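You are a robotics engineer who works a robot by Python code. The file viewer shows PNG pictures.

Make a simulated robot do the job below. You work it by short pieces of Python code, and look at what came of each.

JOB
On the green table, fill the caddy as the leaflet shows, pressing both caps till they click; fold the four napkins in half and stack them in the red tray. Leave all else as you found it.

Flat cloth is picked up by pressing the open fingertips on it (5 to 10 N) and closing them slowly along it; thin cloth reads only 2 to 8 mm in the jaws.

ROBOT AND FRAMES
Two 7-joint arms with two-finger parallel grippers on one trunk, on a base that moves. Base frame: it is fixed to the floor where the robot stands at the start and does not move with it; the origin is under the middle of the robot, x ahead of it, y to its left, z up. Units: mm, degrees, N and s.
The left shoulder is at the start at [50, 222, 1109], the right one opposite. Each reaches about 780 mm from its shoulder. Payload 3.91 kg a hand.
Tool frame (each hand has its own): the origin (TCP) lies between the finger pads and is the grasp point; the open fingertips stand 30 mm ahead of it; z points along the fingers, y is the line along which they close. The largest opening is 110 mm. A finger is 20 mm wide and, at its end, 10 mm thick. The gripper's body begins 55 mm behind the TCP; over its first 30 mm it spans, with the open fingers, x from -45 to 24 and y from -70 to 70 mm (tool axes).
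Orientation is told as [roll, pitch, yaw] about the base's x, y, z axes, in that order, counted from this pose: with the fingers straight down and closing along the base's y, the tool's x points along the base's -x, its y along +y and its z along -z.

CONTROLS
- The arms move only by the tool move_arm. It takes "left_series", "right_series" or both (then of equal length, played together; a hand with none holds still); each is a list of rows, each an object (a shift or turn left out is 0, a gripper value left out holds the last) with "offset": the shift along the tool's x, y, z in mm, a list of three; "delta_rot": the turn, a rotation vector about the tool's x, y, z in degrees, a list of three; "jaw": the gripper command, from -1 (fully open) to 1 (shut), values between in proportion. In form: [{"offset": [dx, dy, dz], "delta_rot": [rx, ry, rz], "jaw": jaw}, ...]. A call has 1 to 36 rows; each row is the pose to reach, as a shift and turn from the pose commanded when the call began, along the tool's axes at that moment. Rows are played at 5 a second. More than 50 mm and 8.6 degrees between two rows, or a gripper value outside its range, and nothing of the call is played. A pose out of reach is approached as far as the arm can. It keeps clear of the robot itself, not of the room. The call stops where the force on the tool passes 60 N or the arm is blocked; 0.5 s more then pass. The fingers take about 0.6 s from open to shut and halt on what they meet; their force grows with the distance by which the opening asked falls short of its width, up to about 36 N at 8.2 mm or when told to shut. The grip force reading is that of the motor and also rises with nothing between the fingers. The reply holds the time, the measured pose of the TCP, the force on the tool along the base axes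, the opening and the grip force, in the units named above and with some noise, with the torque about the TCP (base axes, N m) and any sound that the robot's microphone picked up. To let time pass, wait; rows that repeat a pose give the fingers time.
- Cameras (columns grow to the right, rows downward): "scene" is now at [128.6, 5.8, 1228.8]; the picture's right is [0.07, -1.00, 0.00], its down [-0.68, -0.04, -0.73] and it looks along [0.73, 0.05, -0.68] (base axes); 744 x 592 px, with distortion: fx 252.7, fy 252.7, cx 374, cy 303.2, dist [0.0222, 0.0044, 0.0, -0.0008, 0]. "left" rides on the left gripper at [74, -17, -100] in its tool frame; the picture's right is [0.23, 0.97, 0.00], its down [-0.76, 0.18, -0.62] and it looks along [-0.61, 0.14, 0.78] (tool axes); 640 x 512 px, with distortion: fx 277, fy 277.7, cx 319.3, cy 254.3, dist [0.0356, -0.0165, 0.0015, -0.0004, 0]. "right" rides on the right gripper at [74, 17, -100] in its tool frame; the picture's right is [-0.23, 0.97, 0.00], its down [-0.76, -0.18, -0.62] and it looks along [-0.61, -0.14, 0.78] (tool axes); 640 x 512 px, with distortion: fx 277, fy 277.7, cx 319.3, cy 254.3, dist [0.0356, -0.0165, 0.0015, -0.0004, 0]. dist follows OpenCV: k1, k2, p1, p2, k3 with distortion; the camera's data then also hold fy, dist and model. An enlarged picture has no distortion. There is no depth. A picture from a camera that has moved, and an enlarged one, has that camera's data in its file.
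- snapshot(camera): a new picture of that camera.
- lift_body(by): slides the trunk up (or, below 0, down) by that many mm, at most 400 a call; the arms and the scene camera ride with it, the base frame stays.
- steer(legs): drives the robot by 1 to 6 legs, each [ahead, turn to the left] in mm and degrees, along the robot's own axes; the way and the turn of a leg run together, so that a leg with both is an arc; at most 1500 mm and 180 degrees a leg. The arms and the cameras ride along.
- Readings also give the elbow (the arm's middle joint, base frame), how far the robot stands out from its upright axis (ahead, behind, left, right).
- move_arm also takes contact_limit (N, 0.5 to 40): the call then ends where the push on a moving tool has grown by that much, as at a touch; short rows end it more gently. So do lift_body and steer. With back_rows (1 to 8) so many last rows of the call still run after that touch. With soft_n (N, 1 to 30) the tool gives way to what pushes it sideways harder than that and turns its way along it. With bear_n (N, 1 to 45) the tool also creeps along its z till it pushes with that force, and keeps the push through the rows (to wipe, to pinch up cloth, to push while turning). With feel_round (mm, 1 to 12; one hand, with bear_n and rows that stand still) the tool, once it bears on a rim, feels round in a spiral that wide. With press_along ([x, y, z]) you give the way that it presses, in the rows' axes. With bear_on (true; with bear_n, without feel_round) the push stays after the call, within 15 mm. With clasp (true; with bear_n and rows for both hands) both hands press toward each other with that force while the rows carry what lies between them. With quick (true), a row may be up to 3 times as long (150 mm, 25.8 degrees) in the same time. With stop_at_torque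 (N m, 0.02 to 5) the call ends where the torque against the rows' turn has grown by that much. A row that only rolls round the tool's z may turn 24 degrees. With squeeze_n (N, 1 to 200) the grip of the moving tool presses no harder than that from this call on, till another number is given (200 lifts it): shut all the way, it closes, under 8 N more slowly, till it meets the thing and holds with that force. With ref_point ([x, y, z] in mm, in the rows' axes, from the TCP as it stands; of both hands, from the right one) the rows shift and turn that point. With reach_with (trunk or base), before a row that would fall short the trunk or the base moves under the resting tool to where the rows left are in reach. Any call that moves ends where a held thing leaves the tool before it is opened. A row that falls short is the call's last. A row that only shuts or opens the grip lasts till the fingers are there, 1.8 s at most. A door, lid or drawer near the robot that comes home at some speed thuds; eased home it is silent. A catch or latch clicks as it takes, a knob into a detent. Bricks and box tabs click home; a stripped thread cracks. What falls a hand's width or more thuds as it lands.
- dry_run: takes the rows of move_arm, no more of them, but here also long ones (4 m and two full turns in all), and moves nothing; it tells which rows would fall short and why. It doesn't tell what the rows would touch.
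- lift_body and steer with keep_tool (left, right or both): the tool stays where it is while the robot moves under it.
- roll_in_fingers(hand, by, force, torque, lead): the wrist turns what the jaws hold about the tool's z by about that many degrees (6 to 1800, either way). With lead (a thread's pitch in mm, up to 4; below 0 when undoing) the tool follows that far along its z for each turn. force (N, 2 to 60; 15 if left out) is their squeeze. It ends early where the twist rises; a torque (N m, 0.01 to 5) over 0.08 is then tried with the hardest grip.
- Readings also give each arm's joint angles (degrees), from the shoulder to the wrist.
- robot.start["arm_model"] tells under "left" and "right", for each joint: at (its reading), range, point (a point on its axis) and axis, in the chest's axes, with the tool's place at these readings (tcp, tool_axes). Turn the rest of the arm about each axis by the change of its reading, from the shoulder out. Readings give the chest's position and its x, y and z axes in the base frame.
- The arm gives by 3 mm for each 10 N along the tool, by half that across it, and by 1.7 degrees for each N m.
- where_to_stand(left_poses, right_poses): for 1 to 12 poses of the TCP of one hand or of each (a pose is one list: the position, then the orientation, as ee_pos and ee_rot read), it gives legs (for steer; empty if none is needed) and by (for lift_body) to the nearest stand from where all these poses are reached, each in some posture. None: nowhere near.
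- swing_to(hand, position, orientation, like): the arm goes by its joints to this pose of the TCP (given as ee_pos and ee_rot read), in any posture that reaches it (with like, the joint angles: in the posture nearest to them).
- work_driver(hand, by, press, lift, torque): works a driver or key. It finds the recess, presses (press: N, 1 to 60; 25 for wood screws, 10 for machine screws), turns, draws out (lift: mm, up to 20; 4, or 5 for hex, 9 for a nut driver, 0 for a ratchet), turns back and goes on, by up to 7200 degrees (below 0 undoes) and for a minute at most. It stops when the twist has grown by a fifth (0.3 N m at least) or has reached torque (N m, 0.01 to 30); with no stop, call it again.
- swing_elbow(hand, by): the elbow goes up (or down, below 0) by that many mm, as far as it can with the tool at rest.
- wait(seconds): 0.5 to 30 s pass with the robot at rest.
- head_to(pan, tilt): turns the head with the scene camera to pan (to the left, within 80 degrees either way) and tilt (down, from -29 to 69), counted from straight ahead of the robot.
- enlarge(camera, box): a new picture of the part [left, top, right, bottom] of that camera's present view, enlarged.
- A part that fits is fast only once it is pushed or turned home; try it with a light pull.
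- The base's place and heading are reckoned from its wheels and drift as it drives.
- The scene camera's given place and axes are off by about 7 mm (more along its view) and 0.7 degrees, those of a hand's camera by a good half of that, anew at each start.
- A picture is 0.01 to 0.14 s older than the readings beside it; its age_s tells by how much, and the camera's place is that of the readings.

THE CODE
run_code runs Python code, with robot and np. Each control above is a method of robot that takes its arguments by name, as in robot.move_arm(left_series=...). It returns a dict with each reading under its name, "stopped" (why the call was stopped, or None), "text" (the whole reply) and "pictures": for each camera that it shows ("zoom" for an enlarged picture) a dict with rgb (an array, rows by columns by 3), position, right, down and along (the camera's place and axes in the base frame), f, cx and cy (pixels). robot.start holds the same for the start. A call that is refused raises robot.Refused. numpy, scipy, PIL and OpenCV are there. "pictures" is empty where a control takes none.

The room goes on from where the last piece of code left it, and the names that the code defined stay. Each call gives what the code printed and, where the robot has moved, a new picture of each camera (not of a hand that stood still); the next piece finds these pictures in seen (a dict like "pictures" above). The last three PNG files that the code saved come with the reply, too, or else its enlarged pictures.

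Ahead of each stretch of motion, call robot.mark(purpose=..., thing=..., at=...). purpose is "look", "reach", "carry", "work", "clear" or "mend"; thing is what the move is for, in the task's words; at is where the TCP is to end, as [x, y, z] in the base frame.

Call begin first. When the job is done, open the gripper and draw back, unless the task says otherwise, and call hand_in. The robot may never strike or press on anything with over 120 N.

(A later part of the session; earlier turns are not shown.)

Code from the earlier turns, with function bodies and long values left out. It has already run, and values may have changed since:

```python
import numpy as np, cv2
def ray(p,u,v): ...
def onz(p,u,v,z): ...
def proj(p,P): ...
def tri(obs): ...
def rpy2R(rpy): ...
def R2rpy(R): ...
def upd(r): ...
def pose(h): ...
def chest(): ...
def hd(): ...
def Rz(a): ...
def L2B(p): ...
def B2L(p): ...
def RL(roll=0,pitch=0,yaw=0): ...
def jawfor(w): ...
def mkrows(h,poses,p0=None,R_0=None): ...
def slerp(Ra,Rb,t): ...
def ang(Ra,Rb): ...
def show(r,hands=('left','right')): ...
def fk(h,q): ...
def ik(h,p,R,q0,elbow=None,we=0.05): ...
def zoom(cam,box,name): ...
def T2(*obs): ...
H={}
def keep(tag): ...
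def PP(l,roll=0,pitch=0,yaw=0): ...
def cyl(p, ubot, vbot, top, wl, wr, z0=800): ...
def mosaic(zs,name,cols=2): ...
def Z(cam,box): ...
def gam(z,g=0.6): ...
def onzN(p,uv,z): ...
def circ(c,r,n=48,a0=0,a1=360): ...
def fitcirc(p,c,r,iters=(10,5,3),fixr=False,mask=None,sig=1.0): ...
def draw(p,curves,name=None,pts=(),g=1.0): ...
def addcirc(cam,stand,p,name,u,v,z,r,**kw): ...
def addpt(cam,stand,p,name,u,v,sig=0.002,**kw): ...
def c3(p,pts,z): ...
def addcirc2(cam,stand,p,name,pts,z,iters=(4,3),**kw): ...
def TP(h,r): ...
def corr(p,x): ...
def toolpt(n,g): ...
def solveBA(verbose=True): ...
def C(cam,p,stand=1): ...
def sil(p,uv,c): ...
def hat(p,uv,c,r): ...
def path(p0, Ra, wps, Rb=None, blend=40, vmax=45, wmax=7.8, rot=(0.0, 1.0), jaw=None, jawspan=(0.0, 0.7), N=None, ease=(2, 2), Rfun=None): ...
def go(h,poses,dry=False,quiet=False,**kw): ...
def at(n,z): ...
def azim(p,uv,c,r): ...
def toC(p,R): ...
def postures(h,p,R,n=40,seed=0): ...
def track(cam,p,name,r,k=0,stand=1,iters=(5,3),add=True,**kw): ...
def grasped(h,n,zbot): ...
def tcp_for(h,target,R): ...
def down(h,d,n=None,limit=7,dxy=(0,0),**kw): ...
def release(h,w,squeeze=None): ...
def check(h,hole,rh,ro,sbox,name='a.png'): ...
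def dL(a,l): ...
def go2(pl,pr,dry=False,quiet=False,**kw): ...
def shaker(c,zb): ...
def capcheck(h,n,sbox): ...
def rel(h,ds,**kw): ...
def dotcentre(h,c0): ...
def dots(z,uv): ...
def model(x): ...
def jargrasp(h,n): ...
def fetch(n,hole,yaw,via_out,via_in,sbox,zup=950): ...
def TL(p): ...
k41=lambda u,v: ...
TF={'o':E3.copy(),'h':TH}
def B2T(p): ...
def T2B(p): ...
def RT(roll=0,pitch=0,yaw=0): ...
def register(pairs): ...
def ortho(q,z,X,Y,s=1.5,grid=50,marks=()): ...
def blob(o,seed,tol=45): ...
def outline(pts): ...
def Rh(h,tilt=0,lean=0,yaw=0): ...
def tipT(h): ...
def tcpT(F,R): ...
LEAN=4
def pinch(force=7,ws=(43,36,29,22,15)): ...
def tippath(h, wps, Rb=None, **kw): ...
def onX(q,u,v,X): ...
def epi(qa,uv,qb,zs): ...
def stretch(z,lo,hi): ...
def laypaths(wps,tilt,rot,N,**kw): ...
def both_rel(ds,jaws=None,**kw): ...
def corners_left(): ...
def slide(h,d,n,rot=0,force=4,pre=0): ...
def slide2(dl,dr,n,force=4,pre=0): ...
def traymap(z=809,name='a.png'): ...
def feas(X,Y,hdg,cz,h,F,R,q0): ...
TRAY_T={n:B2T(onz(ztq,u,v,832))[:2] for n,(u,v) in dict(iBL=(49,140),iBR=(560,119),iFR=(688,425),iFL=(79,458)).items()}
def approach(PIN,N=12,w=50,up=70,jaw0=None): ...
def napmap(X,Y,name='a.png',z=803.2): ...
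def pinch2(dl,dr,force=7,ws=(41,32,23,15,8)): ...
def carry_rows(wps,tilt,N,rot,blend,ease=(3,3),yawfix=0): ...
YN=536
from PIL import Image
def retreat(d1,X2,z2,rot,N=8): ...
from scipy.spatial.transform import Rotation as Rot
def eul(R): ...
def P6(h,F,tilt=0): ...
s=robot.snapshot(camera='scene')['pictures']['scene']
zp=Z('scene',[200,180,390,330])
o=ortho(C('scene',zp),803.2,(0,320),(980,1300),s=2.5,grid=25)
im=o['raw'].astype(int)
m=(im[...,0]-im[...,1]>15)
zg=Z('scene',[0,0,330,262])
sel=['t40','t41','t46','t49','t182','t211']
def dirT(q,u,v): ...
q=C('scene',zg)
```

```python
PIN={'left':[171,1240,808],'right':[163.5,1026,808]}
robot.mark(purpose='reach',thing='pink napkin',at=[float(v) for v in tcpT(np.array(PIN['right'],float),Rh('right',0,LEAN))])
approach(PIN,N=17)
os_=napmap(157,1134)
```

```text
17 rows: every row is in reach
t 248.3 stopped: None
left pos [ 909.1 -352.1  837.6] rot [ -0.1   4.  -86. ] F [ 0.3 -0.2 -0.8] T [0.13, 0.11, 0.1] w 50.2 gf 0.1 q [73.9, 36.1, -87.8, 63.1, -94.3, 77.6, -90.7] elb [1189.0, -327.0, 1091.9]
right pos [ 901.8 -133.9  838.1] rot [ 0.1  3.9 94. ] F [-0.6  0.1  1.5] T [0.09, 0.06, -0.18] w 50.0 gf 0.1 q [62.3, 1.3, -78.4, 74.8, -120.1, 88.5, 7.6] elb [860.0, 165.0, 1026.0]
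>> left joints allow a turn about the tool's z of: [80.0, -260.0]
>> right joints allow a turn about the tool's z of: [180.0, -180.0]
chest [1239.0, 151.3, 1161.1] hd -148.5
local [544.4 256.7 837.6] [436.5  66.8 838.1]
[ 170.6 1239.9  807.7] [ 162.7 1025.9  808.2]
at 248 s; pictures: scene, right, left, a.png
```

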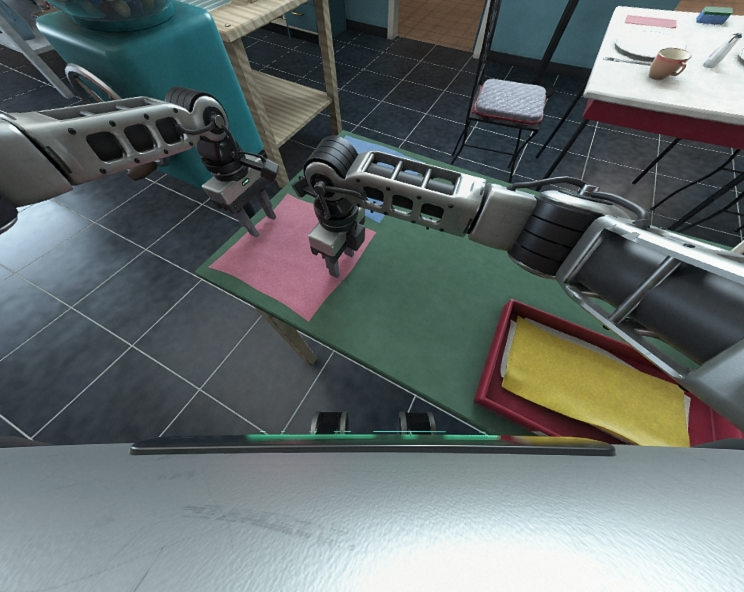

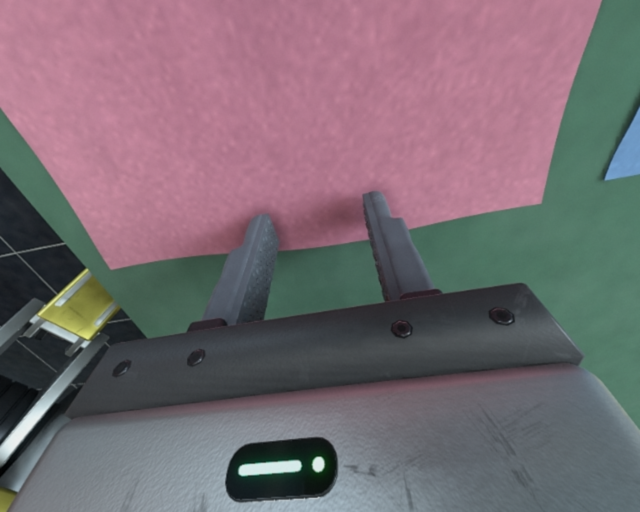

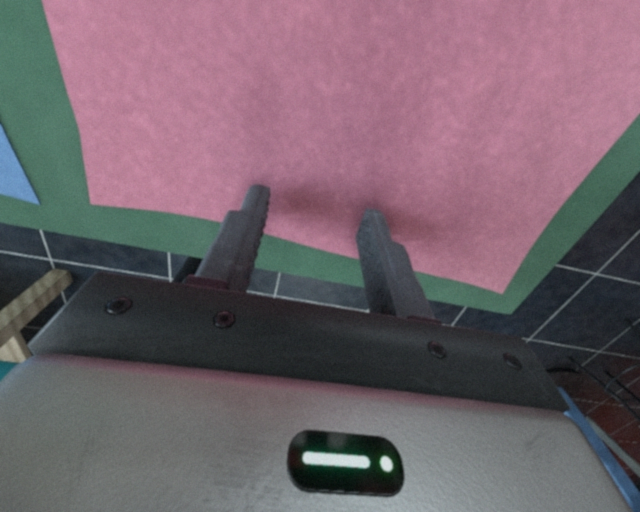

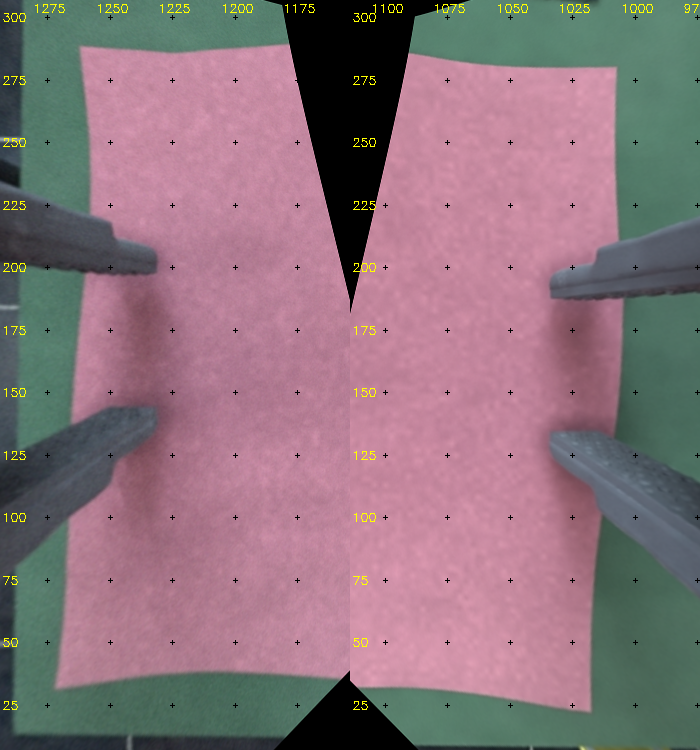

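```python
robot.mark(purpose='work',thing='pink napkin: pinch the midline',at=[float(v) for v in tcpT(np.array([164,1028,802.]),Rh('right',0,LEAN))])
r=pinch2((1.5,0.5),(1.3,2))
os_=napmap(157,1134)
```

```text
t 252.5 stopped: None
left pos [ 906.5 -351.8  831.4] rot [ -0.4   4.  -85.9] F [ 1.2 -0.6  5.1] T [0.21, 0.13, -0.05] w 2.1 gf 20.2 q [73.2, 35.2, -87.7, 61.6, -94.5, 76.7, -91.3] elb [1186.0, -324.0, 1088.0]
right pos [ 900.4 -137.1  832.7] rot [ 0.2  4.3 93.9] F [-0.7  0.3  8. ] T [-0.07, -0.27, -0.15] w 2.1 gf 20.9 q [62.0, 0.8, -78.7, 73.2, -120.5, 87.2, 6.9] elb [863.0, 163.0, 1025.0]
>> left joints allow a turn about the tool's z of: [80.0, -260.0]
>> right joints allow a turn about the tool's z of: [190.0, -180.0]
chest [1239.7, 152.0, 1161.1] hd -148.5
[ 173.3 1239.4  801.5] [ 164.4 1029.2  802.8]
at 253 s; pictures: scene, right, left, a.png
```

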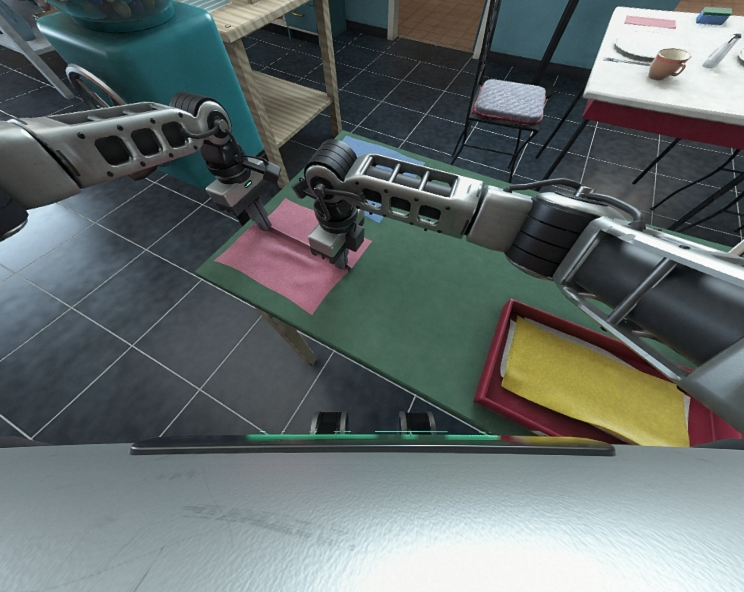

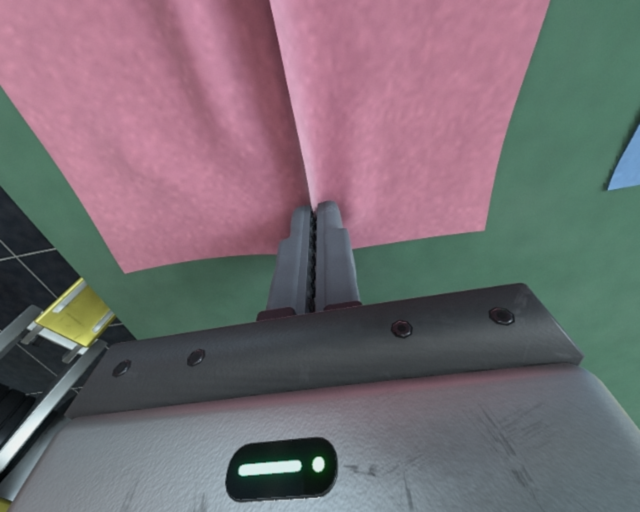

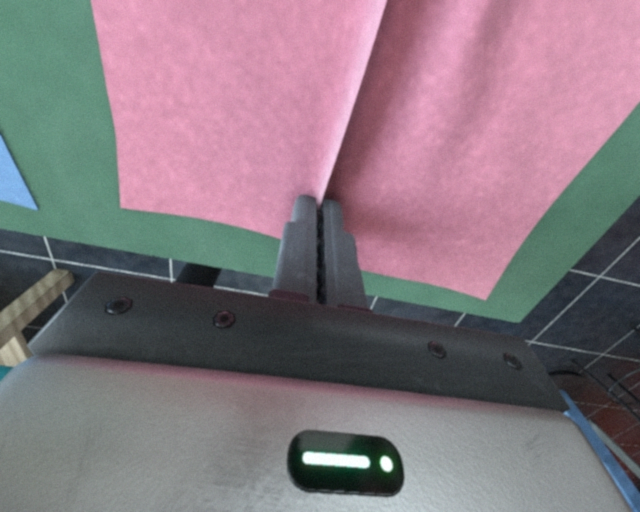

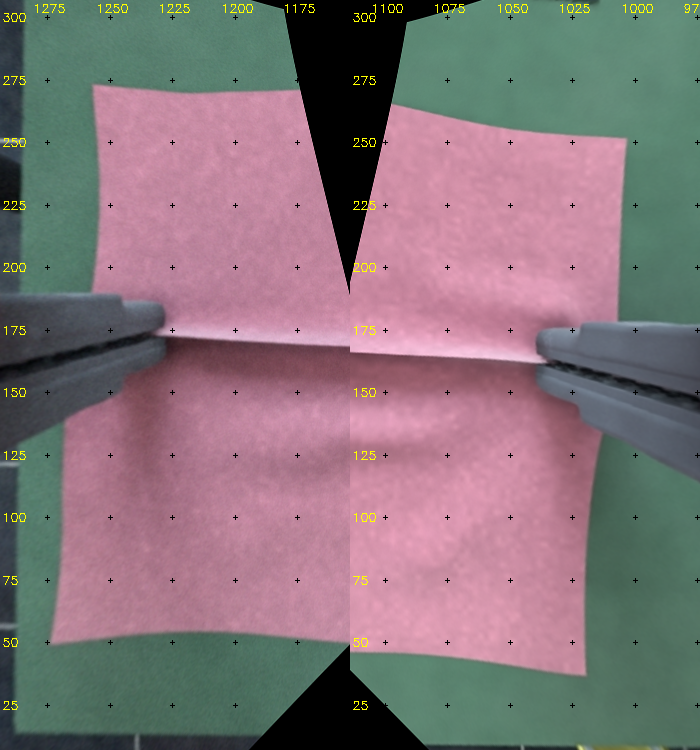

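```python
z1=Z('right',[240,110,400,238]); z2=Z('left',[240,110,400,238]); z3=Z('scene',[300,225,390,297]); z4=Z('scene',[215,190,305,262])
mosaic([z1,z2,z3,z4],'a.png')
```

```text
at 253 s; pictures: a.png
```

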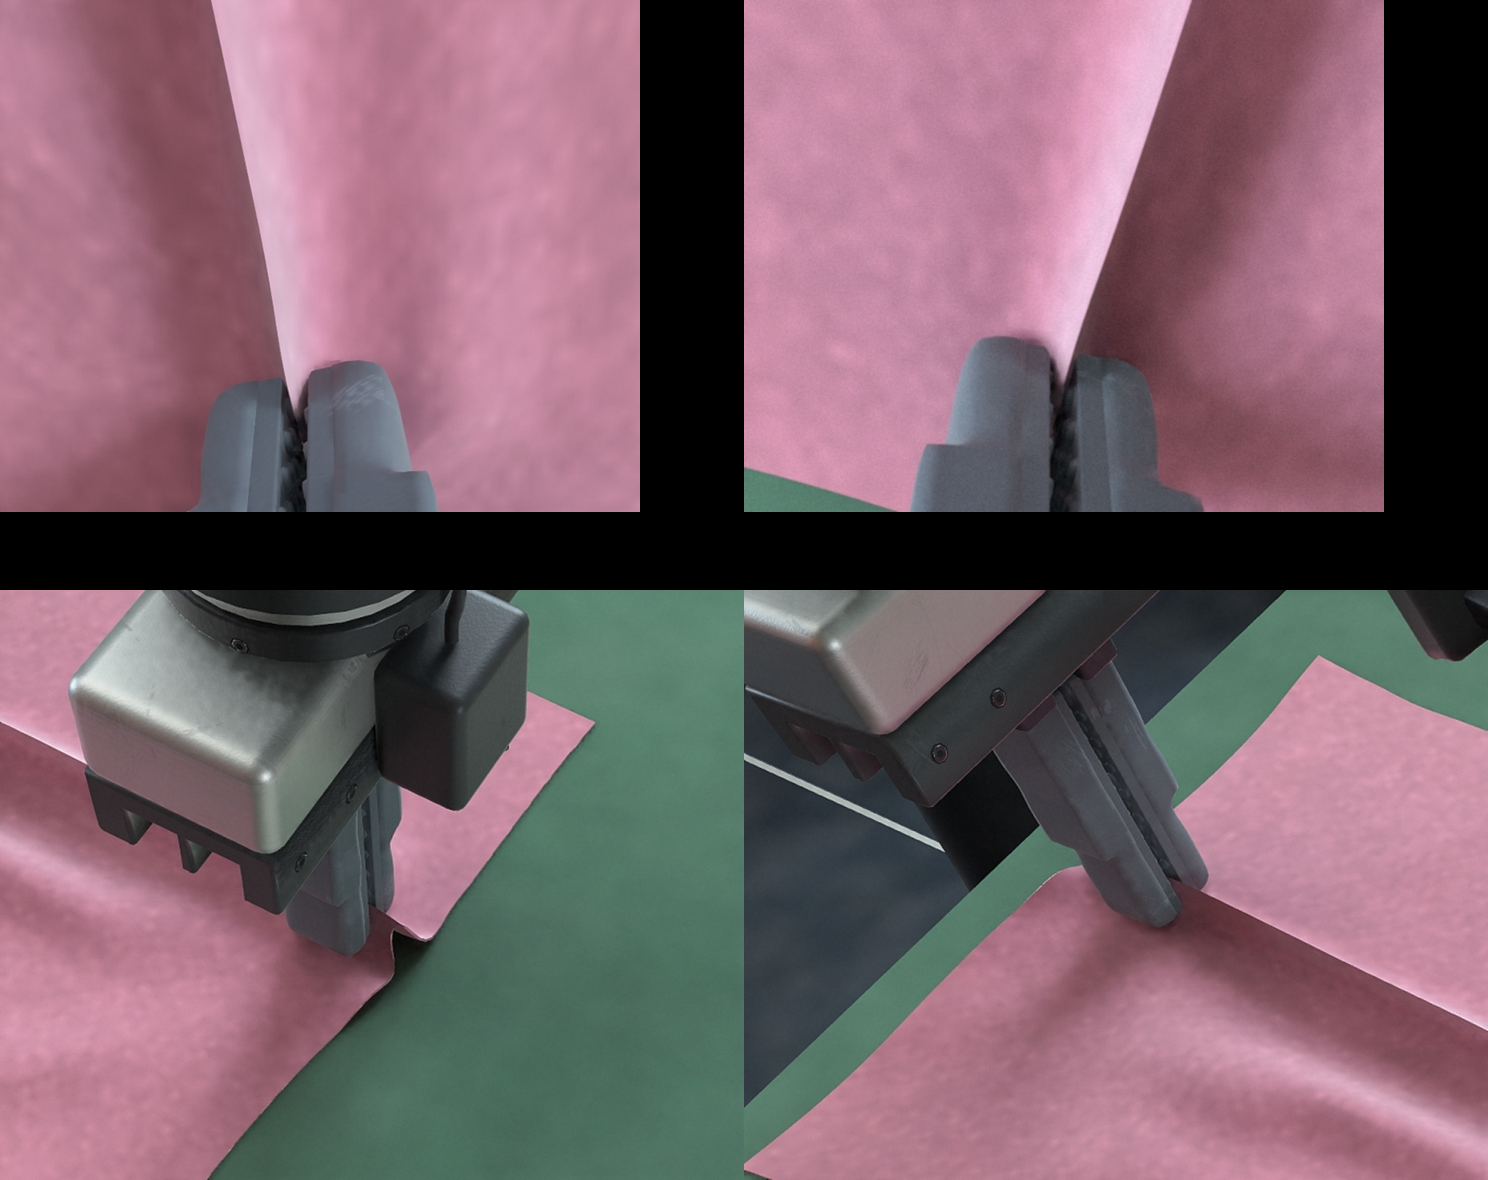

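```python
pp={}
tl,tr=tipT('left'),tipT('right')
for h,F in (('left',tl),('right',tr)):
    pp[h]=tippath(h,[[F[0],F[1],985]],Rh(h,0,LEAN),N=11,ease=(4,3))
assert 'every' in go2(pp['left'],pp['right'],dry=True)
robot.mark(purpose='carry',thing='pink napkin',at=[float(v) for v in pp['right'][-1][0]])
r=go2(pp['left'],pp['right']); print(tipT('left'),tipT('right'))
z3=Z('scene',[140,110,400,317]); Image.fromarray(z3['rgb']).save('a.png')
```

```text
11 rows: every row is in reach
t 255.1 stopped: None
left pos [ 905.5 -352.4 1011.1] rot [  0.3   4.  -85.9] F [ 0.  -0.1 -0.7] T [0.16, 0.09, -0.04] w 2.1 gf 20.8 q [90.4, 38.1, -82.6, 67.9, -88.6, 97.4, -87.3] elb [1190.0, -336.0, 1165.0]
right pos [ 899.5 -138.  1012.1] rot [-0.1  3.7 94.3] F [-0.1 -0.9  1.5] T [0.02, 0.02, -0.41] w 2.1 gf 20.5 q [82.9, 0.7, -72.8, 78.7, -101.4, 101.5, 12.5] elb [836.0, 147.0, 1130.0]
>> left joints allow a turn about the tool's z of: [80.0, -260.0]
>> right joints allow a turn about the tool's z of: [160.0, -180.0]
chest [1239.0, 151.2, 1160.9] hd -148.5
local [ 547.6  255.  1011.1] [ 440.6   69.  1012.1]
[ 174.  1240.   981.2] [ 165.2 1029.7  982.2]
at 256 s; pictures: scene, right, left, a.png
```

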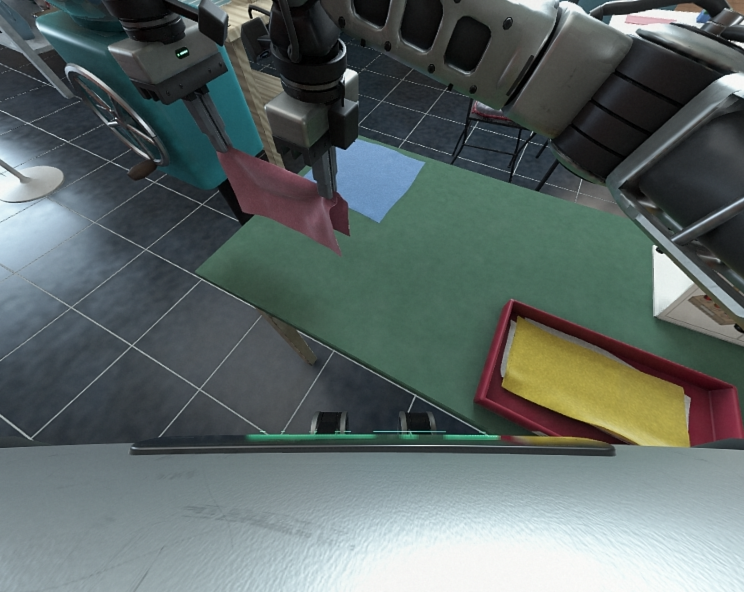

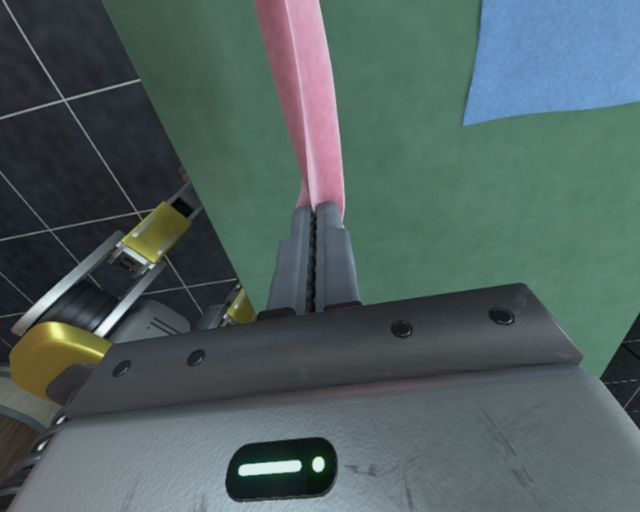

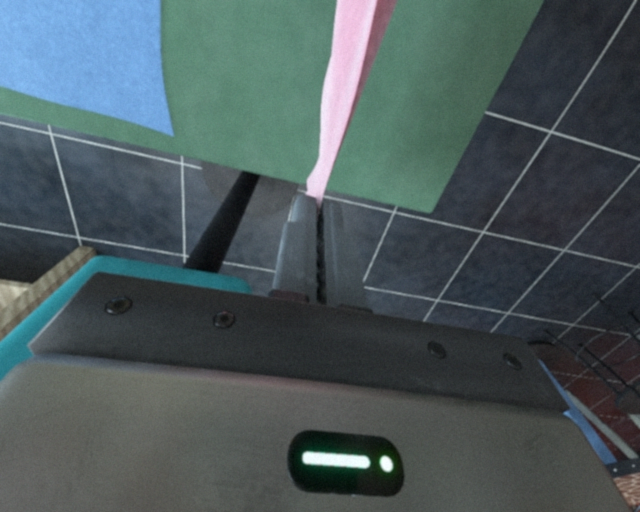

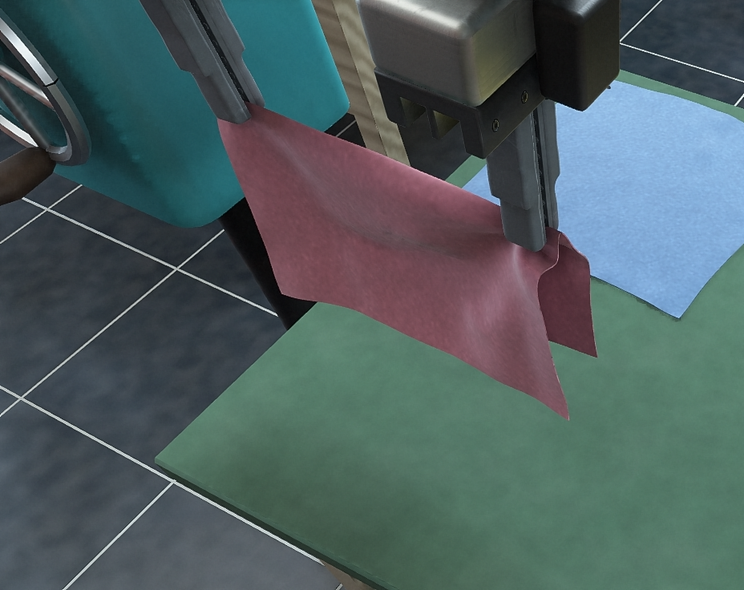

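```python
q=C('scene',z3)
for n,uv,Y in (('nearR',(569,419),1005),('farR',(597,357),1005),('nearL',(282,294),1264)):
    c,d=dirT(q,*uv); print(n,np.round(c+d*(Y-c[1])/d[1]))
zb=Z('scene',[310,125,440,228]); keep('t256'); H['t256']['zb']=zb
robot.mark(purpose='carry',thing='pink napkin',at=[float(v) for v in tcpT(np.array([80,430,826.]),Rh('right',-28,LEAN))])
r=upd(robot.steer(legs=[[0,-28]])); show(r); print(B2T(chest()[0]),(hd()-TF['h']+180)%360-180,tipT('left'),tipT('right'))
zt=Z('scene',[385,240,655,440]); q=C('scene',zt)
im=zt['rgb'].copy()
for n in ('iBL','iBR','iFR','iFL'):
    uv=proj(q,T2B([*TRAY_T[n][:2],832]))[0]; print(n,uv); cv2.drawMarker(im,(int(uv[0]),int(uv[1])),(0,255,255),0,7)
Image.fromarray(im).save('a.png')
```

```text
nearR [ 138. 1005.  869.]
farR [ 177. 1005.  888.]
nearL [ 149. 1264.  851.]
t 258.8 stopped: None
left pos [ 706.4 -133.1 1010.6] rot [   0.3    4.  -114.7] F [-0.5  0.2 -0.3] T [0.07, -0.05, -0.08] w 1.9 gf 20.3 q [90.4, 38.1, -82.6, 68.0, -88.5, 97.4, -87.7] elb [965.0, -255.0, 1165.0]
right pos [ 802.9   58.3 1011.3] rot [-0.1  3.7 65.5] F [-0.1 -0.3  1.4] T [-0.14, 0.11, -0.22] w 2.1 gf 20.9 q [82.8, 0.8, -72.9, 78.8, -101.4, 101.5, 12.9] elb [882.0, 339.0, 1130.0]
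chest [1238.9, 151.4, 1160.9] hd -176.8
[-193.5  762.7 1160.9] -0.8331779763983604 [ 356.4 1007.7  980.7] [248.8 827.  981.4]
iBL [60.3 82.5]
iBR [505.9  74.5]
iFR [625.2 332.3]
iFL [ 83.3 347. ]
at 260 s; pictures: scene, right, left, a.png
```

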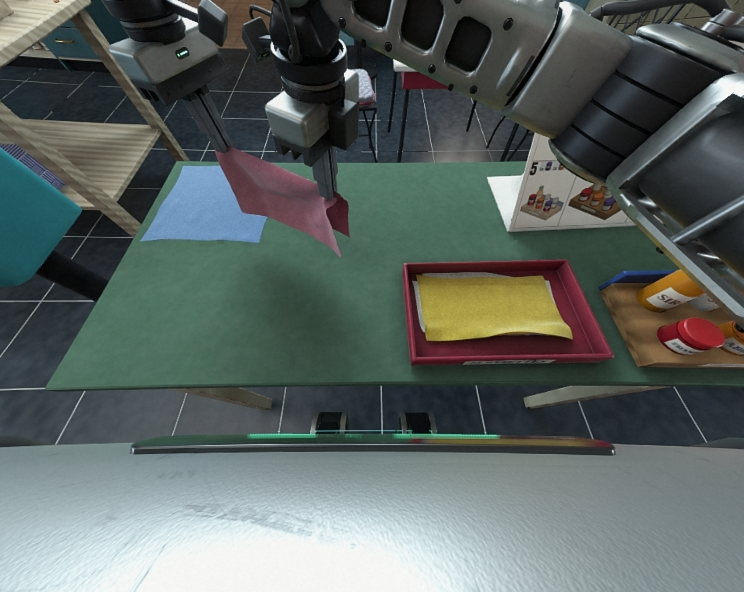

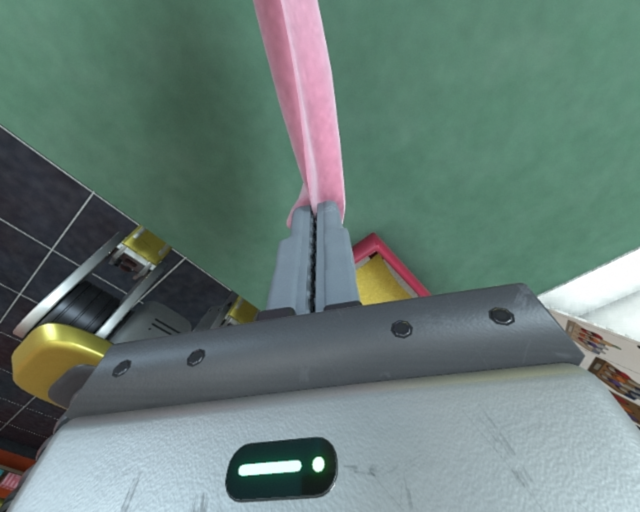

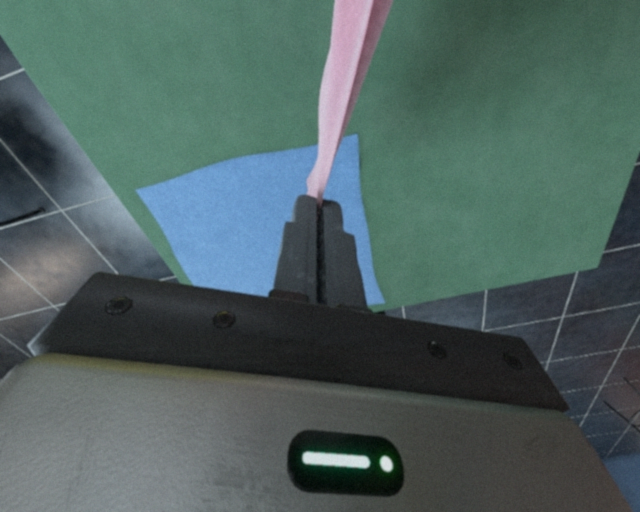

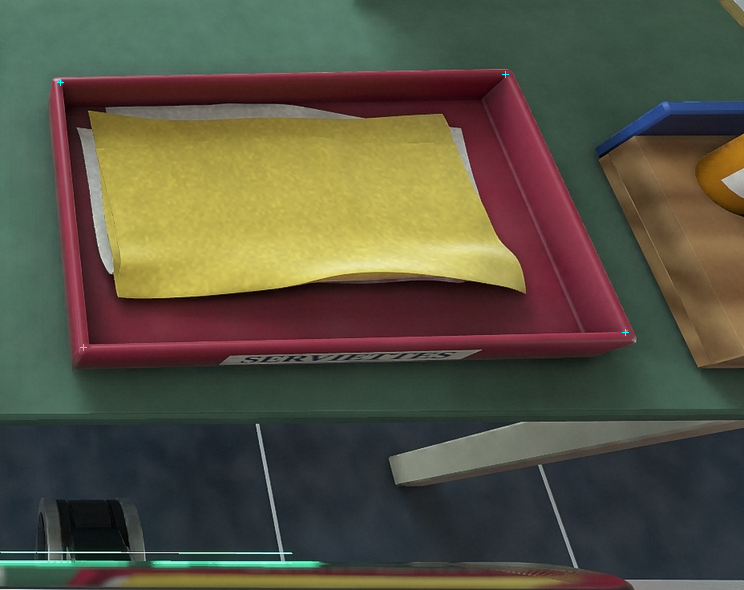

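```python
def carry2(wps,tilt,N,blend=(80,12),ease=(3,4)):
    tl,tr=tipT('left'),tipT('right'); c=(tl+tr)/2; d=(tl-tr)[:2]; half=np.linalg.norm(d)/2
    a0=np.degrees(np.arctan2(-d[0],d[1]))
    y0={}
    for h in ('left','right'):
        y0[h]=np.degrees(Rot.from_matrix(pose(h)[1]@Rh(h,0,LEAN).T).as_rotvec()[2])
    ps=path(T2B(c),np.eye(3),[T2B(w) for w in wps],np.eye(3),N=N,blend=blend,ease=ease)
    P=np.array([c]+[B2T(p[0]) for p in ps]); sl=np.r_[0,np.cumsum(np.linalg.norm(np.diff(P,axis=0),axis=1))]
    s1=np.linalg.norm(np.array(wps[0])-c)*.95; s2=sl[-1]-np.linalg.norm(np.array(wps[-1])-np.array(wps[-2]))
    sm=lambda x:(lambda u:u*u*(3-2*u))(np.clip(x,0,1))
    pp={'left':[],'right':[]}
    for p,s_ in zip(P[1:],sl[1:]):
        k=1-sm(s_/s1); t=tilt*np.clip((s_-s2)/(sl[-1]-s2),0,1)
        for h,sg in (('left',1),('right',-1)):
            F=p+Rz(a0*k)@np.array([0,sg*half,0]); R=Rz(y0[h]*k)@Rh(h,t,LEAN)
            pp[h].append((tcpT(F,R),R,None))
    print('yaw',round(a0,1),y0,'half',half); return pp
pp=carry2([[276,YN+15,980],[262,YN,956],[81,YN,823]],-27,25)
print([tuple(np.round(B2T(p+R@[0,0,30])).astype(int).tolist()) for p,R,j in pp['right']])
t=go2(pp['left'],pp['right'],dry=True)
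```

```text
yaw -30.8 {'left': np.float64(-28.712575736116467), 'right': np.float64(-28.48492721285412)} half 105.1606588264102
[(248, 820, 981), (248, 805, 981), (248, 783, 981), (249, 752, 981), (252, 721, 981), (255, 690, 981), (259, 659, 981), (264, 629, 981), (269, 599, 980), (273, 569, 980), (276, 540, 980), (278, 511, 980), (278, 483, 979), (274, 454, 975), (264, 434, 961), (243, 431, 942), (220, 431, 925), (197, 431, 908), (174, 431, 891), (150, 431, 874), (127, 431, 857), (109, 431, 843), (95, 431, 833), (86, 431, 826), (81, 431, 823)]
25 rows: every row is in reach
at 260 s; pictures: scene
```

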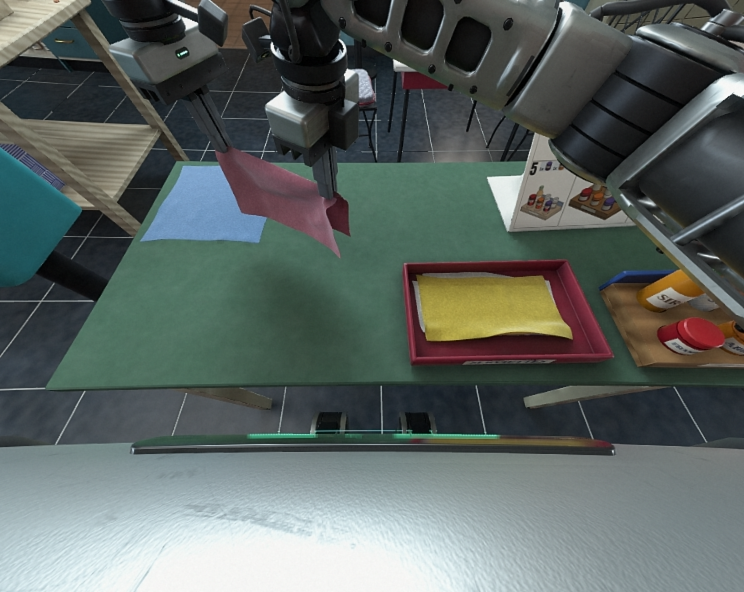

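```python
pp=carry2([[276,YN+15,980],[262,YN,956],[81,YN,823]],-27,27)
assert 'every' in go2(pp['left'],pp['right'],dry=True)
robot.mark(purpose='carry',thing='pink napkin',at=[float(v) for v in pp['right'][-1][0]])
r=go2(pp['left'],pp['right']); print(tipT('left'),tipT('right'))
zs_=Z('scene',[385,240,655,440]); zl=Z('left',[120,0,520,320]); zr=Z('right',[120,0,520,320])
mosaic([ortho(C('left',zl),815,(20,240),(530,710),s=3.0,grid=25),ortho(C('right',zr),815,(20,240),(360,540),s=3.0,grid=25),zs_],'a.png')
```

```text
yaw -30.8 {'left': np.float64(-28.712575736116467), 'right': np.float64(-28.48492721285412)} half 105.1606588264102
27 rows: every row is in reach
t 266.1 stopped: None
left pos [971.4 252.6 850. ] rot [-27.    3.7 -88. ] F [ 0.  -0.6 -0.4] T [0.1, -0.04, -0.27] w 1.9 gf 20.7 q [78.4, -14.4, -112.4, 108.0, -130.9, 89.4, 39.7] elb [920.0, 3.0, 1097.0]
right pos [955.9 466.2 850.1] rot [27.2  3.5 95.9] F [-1.5 -1.2  1.4] T [-0.09, -0.32, -0.26] w 2.1 gf 20.5 q [45.5, 101.2, -92.9, 142.2, -154.9, 39.3, -20.1] elb [1189.0, 667.0, 1187.0]
>> left joints allow a turn about the tool's z of: [220.0, -160.0]
>> right joints allow a turn about the tool's z of: [220.0, -160.0]
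chest [1239.0, 151.3, 1161.2] hd -176.9
local [ 261.7 -115.8  850. ] [ 265.5 -329.9  850.1]
[ 79.9 640.9 823.3] [ 80.6 431.1 823.5]
at 266 s; pictures: scene, right, left, a.png
```

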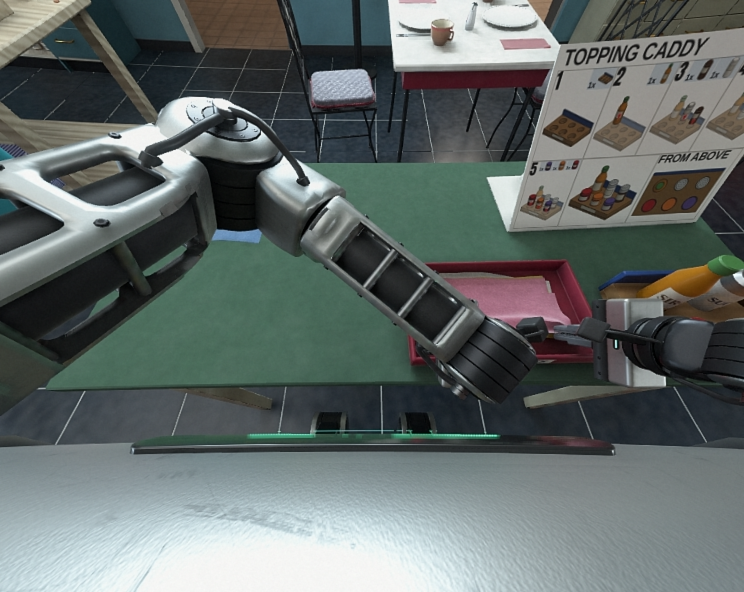

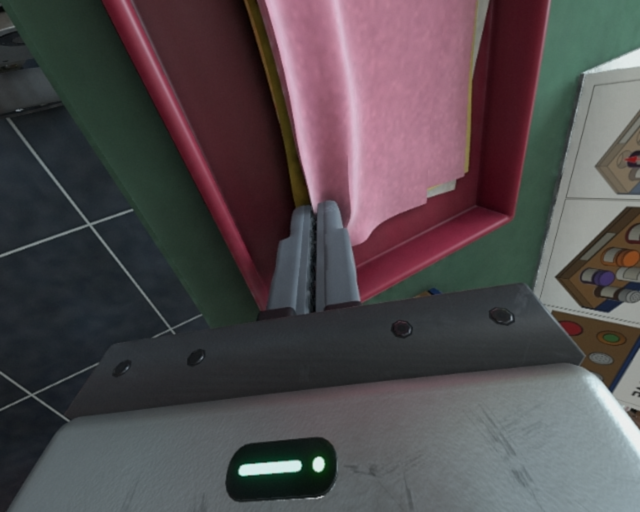

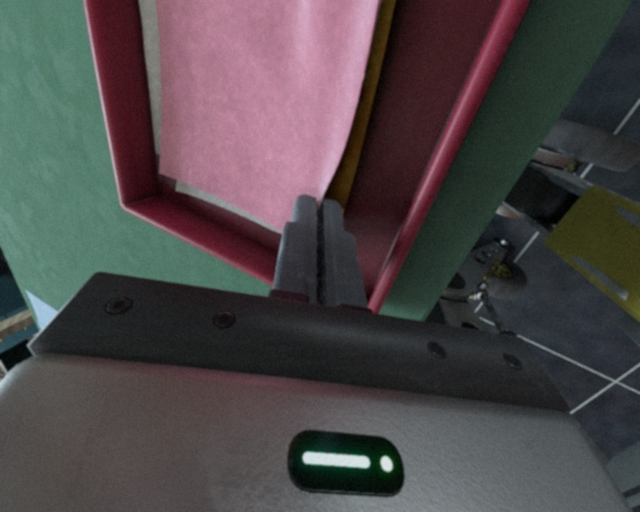

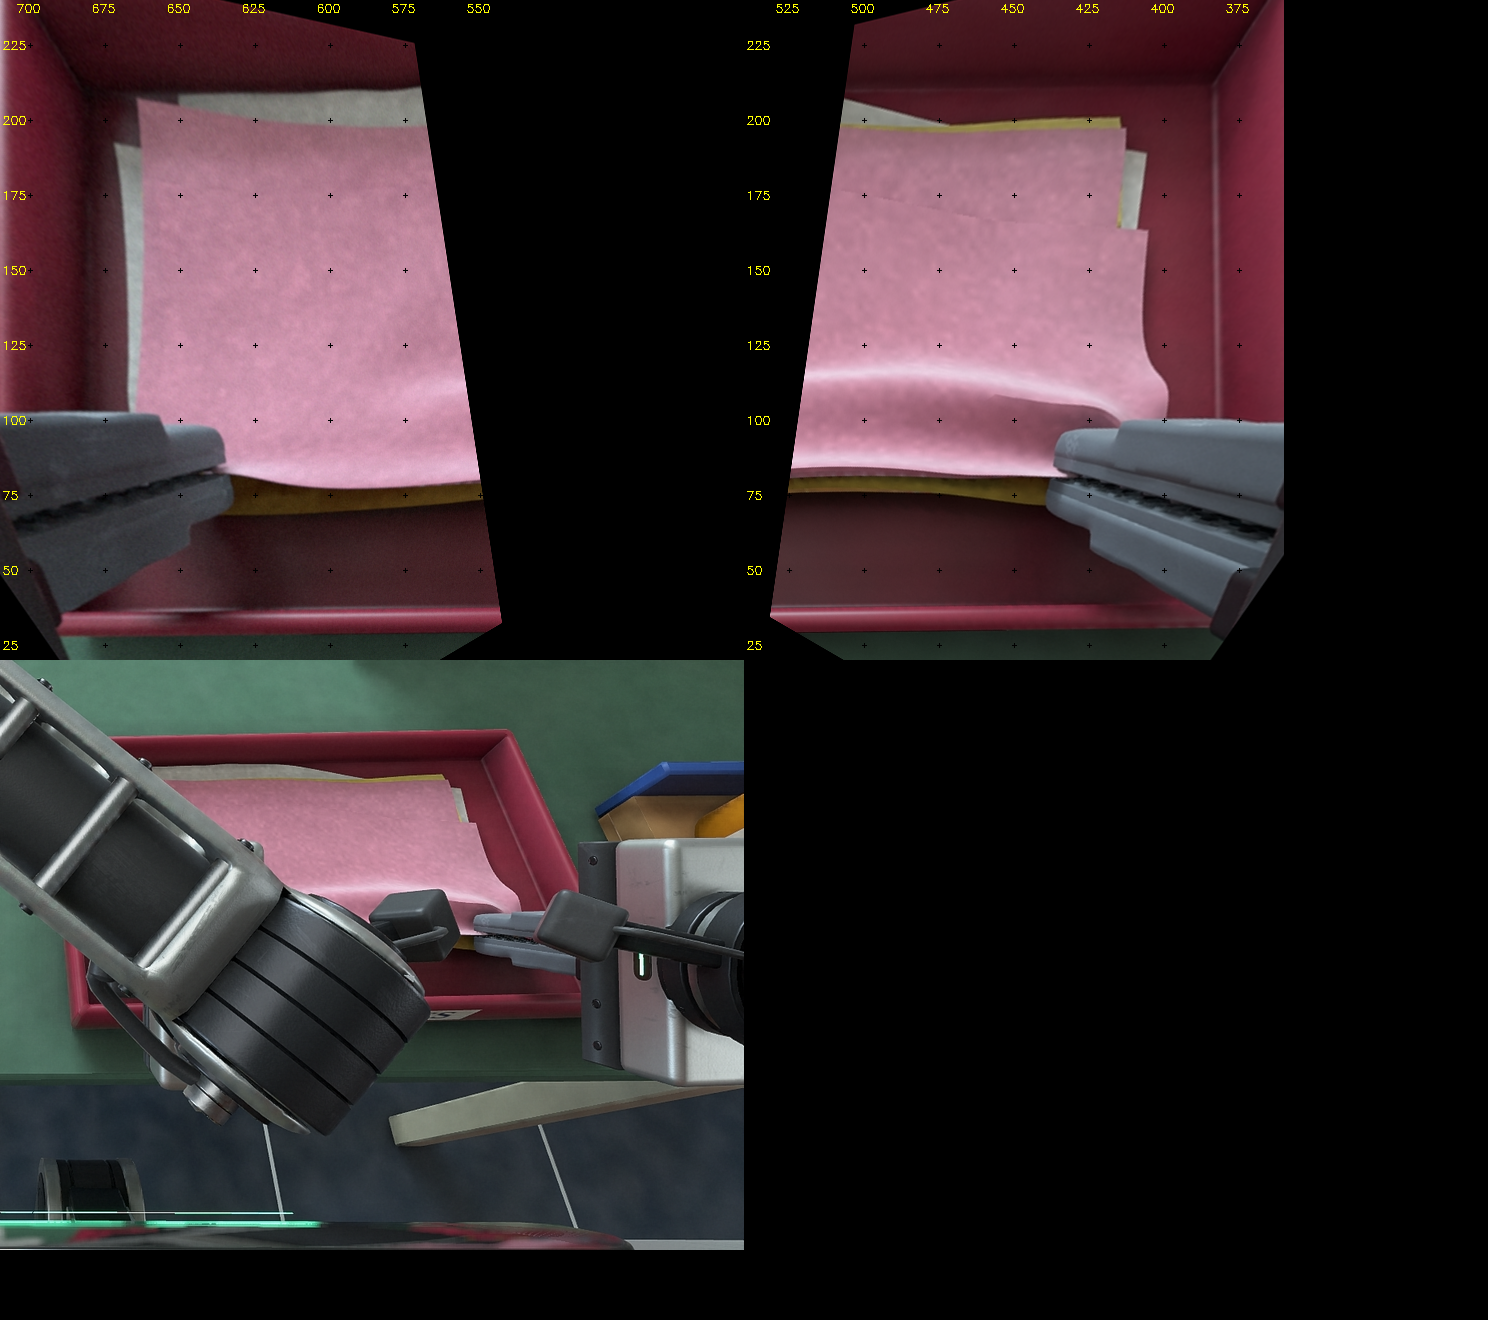

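```python
pp={}
for h,dz in (('left',0),('right',-6)):
    F=tipT(h); pp[h]=tippath(h,[[93,F[1],862],[126,F[1],898+dz],[186,F[1],921+dz]],Rh(h,0,LEAN),rot=(0,.9),N=11,blend=25,ease=(2,4))
assert 'every' in go2(pp['left'],pp['right'],dry=True)
robot.mark(purpose='mend',thing='pink napkin: even the fold',at=[float(v) for v in pp['right'][-1][0]])
r=go2(pp['left'],pp['right']); print(tipT('left'),tipT('right'))
zs_=Z('scene',[385,200,655,400]); zl=Z('left',[170,40,470,280]); zr=Z('right',[170,40,470,280])
mosaic([zs_,zl,zr],'a.png')
```

```text
11 rows: every row is in reach
t 268.7 stopped: None
left pos [851.1 244.1 951. ] rot [ -0.1   4.1 -85.9] F [ 0.6  0.8 -1. ] T [0.14, 0.11, -0.07] w 1.9 gf 20.4 q [84.6, -3.1, -88.0, 83.7, -95.5, 87.5, -2.4] elb [905.0, -53.0, 1134.0]
right pos [836.  457.9 944.8] rot [-0.1  3.8 94. ] F [ 0.1 -0.3  1.1] T [-0.08, 0.06, -0.18] w 2.1 gf 20.7 q [65.3, 73.4, -66.7, 112.8, -93.4, 90.0, -52.9] elb [1065.0, 645.0, 1126.0]
>> left joints allow a turn about the tool's z of: [170.0, -180.0]
>> right joints allow a turn about the tool's z of: [220.0, -120.0]
chest [1238.9, 151.3, 1161.3] hd -176.9
local [ 382.1 -113.9  951. ] [ 385.5 -328.2  944.8]
[187.  641.1 921.1] [187.  430.9 914.9]
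at 270 s; pictures: scene, right, left, a.png
```

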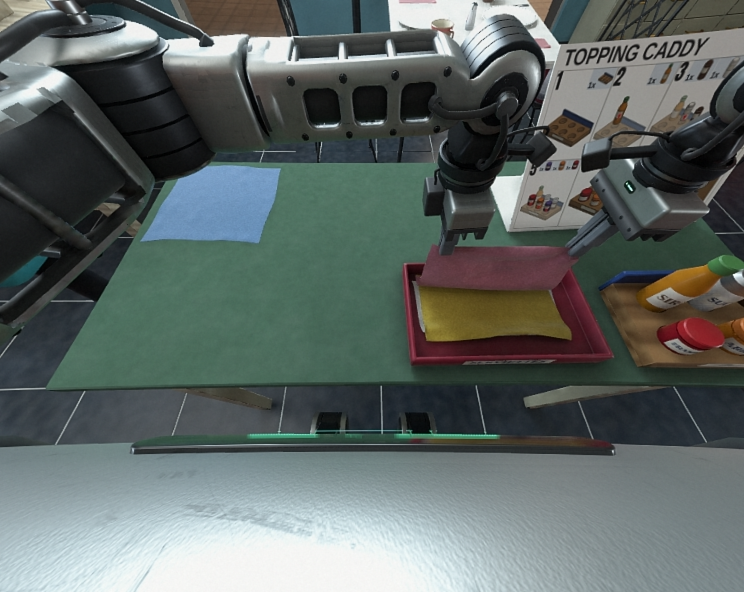

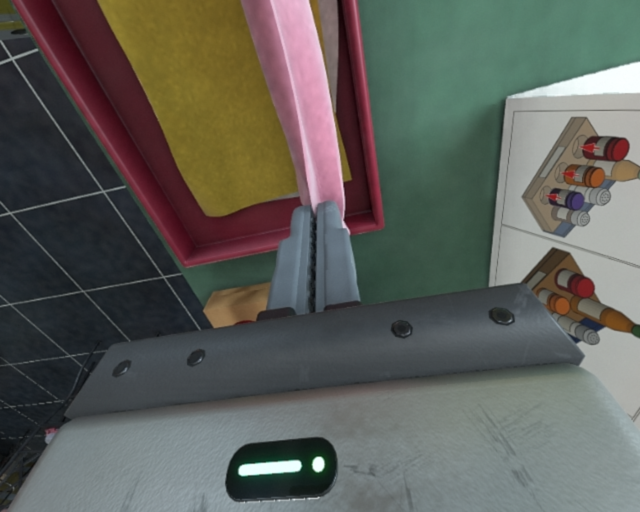

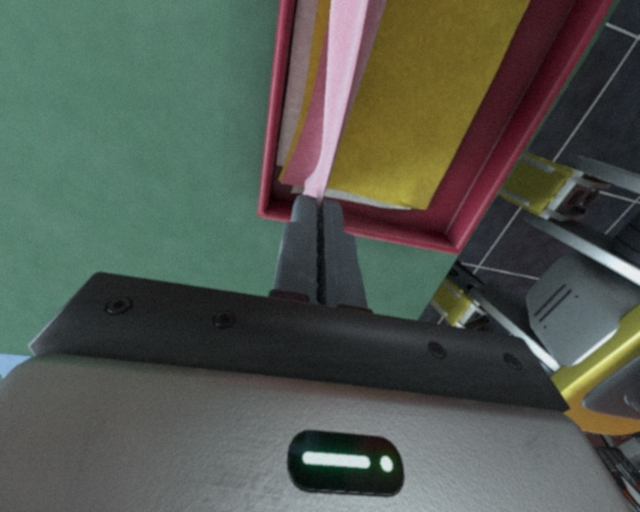

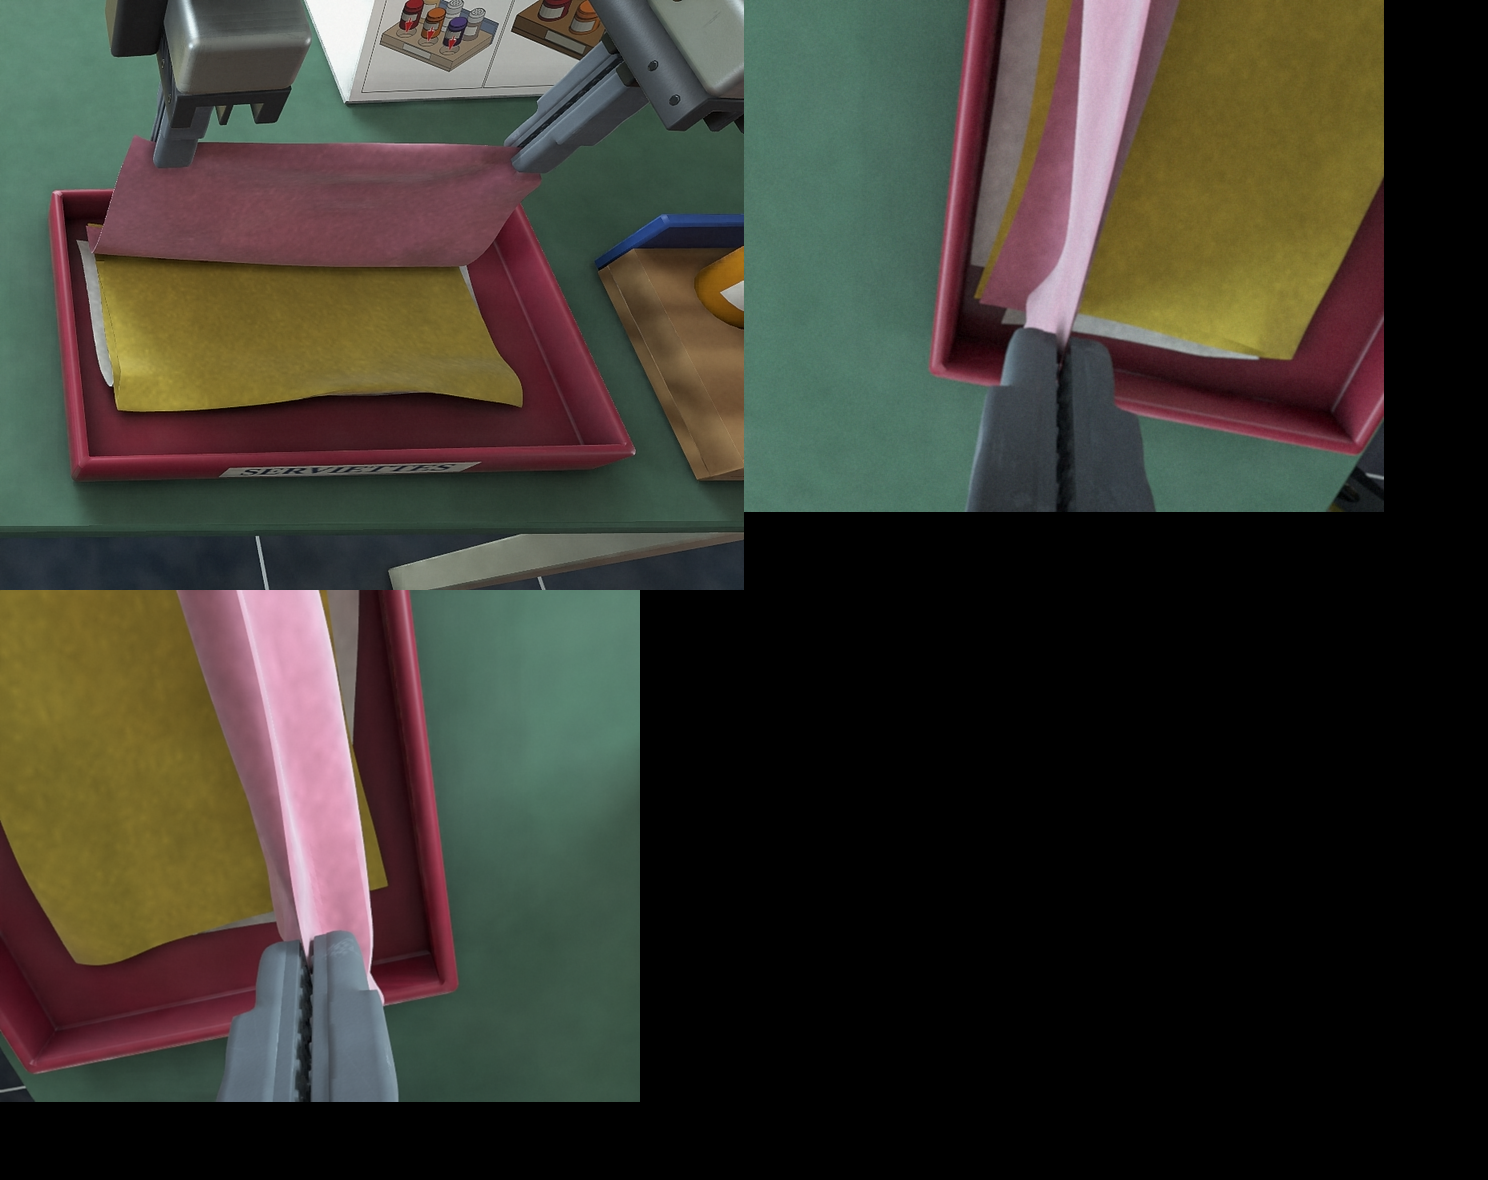

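```python
zl2=robot.snapshot(camera='left')['pictures']['left']; zr2=robot.snapshot(camera='right')['pictures']['right']
z5=Z('scene',[400,235,480,299]); z6=Z('scene',[520,235,600,299])
mosaic([ortho(C('left',zl2),815,(120,240),(520,700),s=4.0,grid=25),ortho(C('right',zr2),815,(120,240),(370,550),s=4.0,grid=25),z5,z6],'a.png')
print(B2T(C('left',zl2)['position']),B2T(C('right',zr2)['position']))
```

```text
[ 204.1  575.1 1057.8] [ 205.2  500.2 1051.4]
at 270 s; pictures: a.png
```

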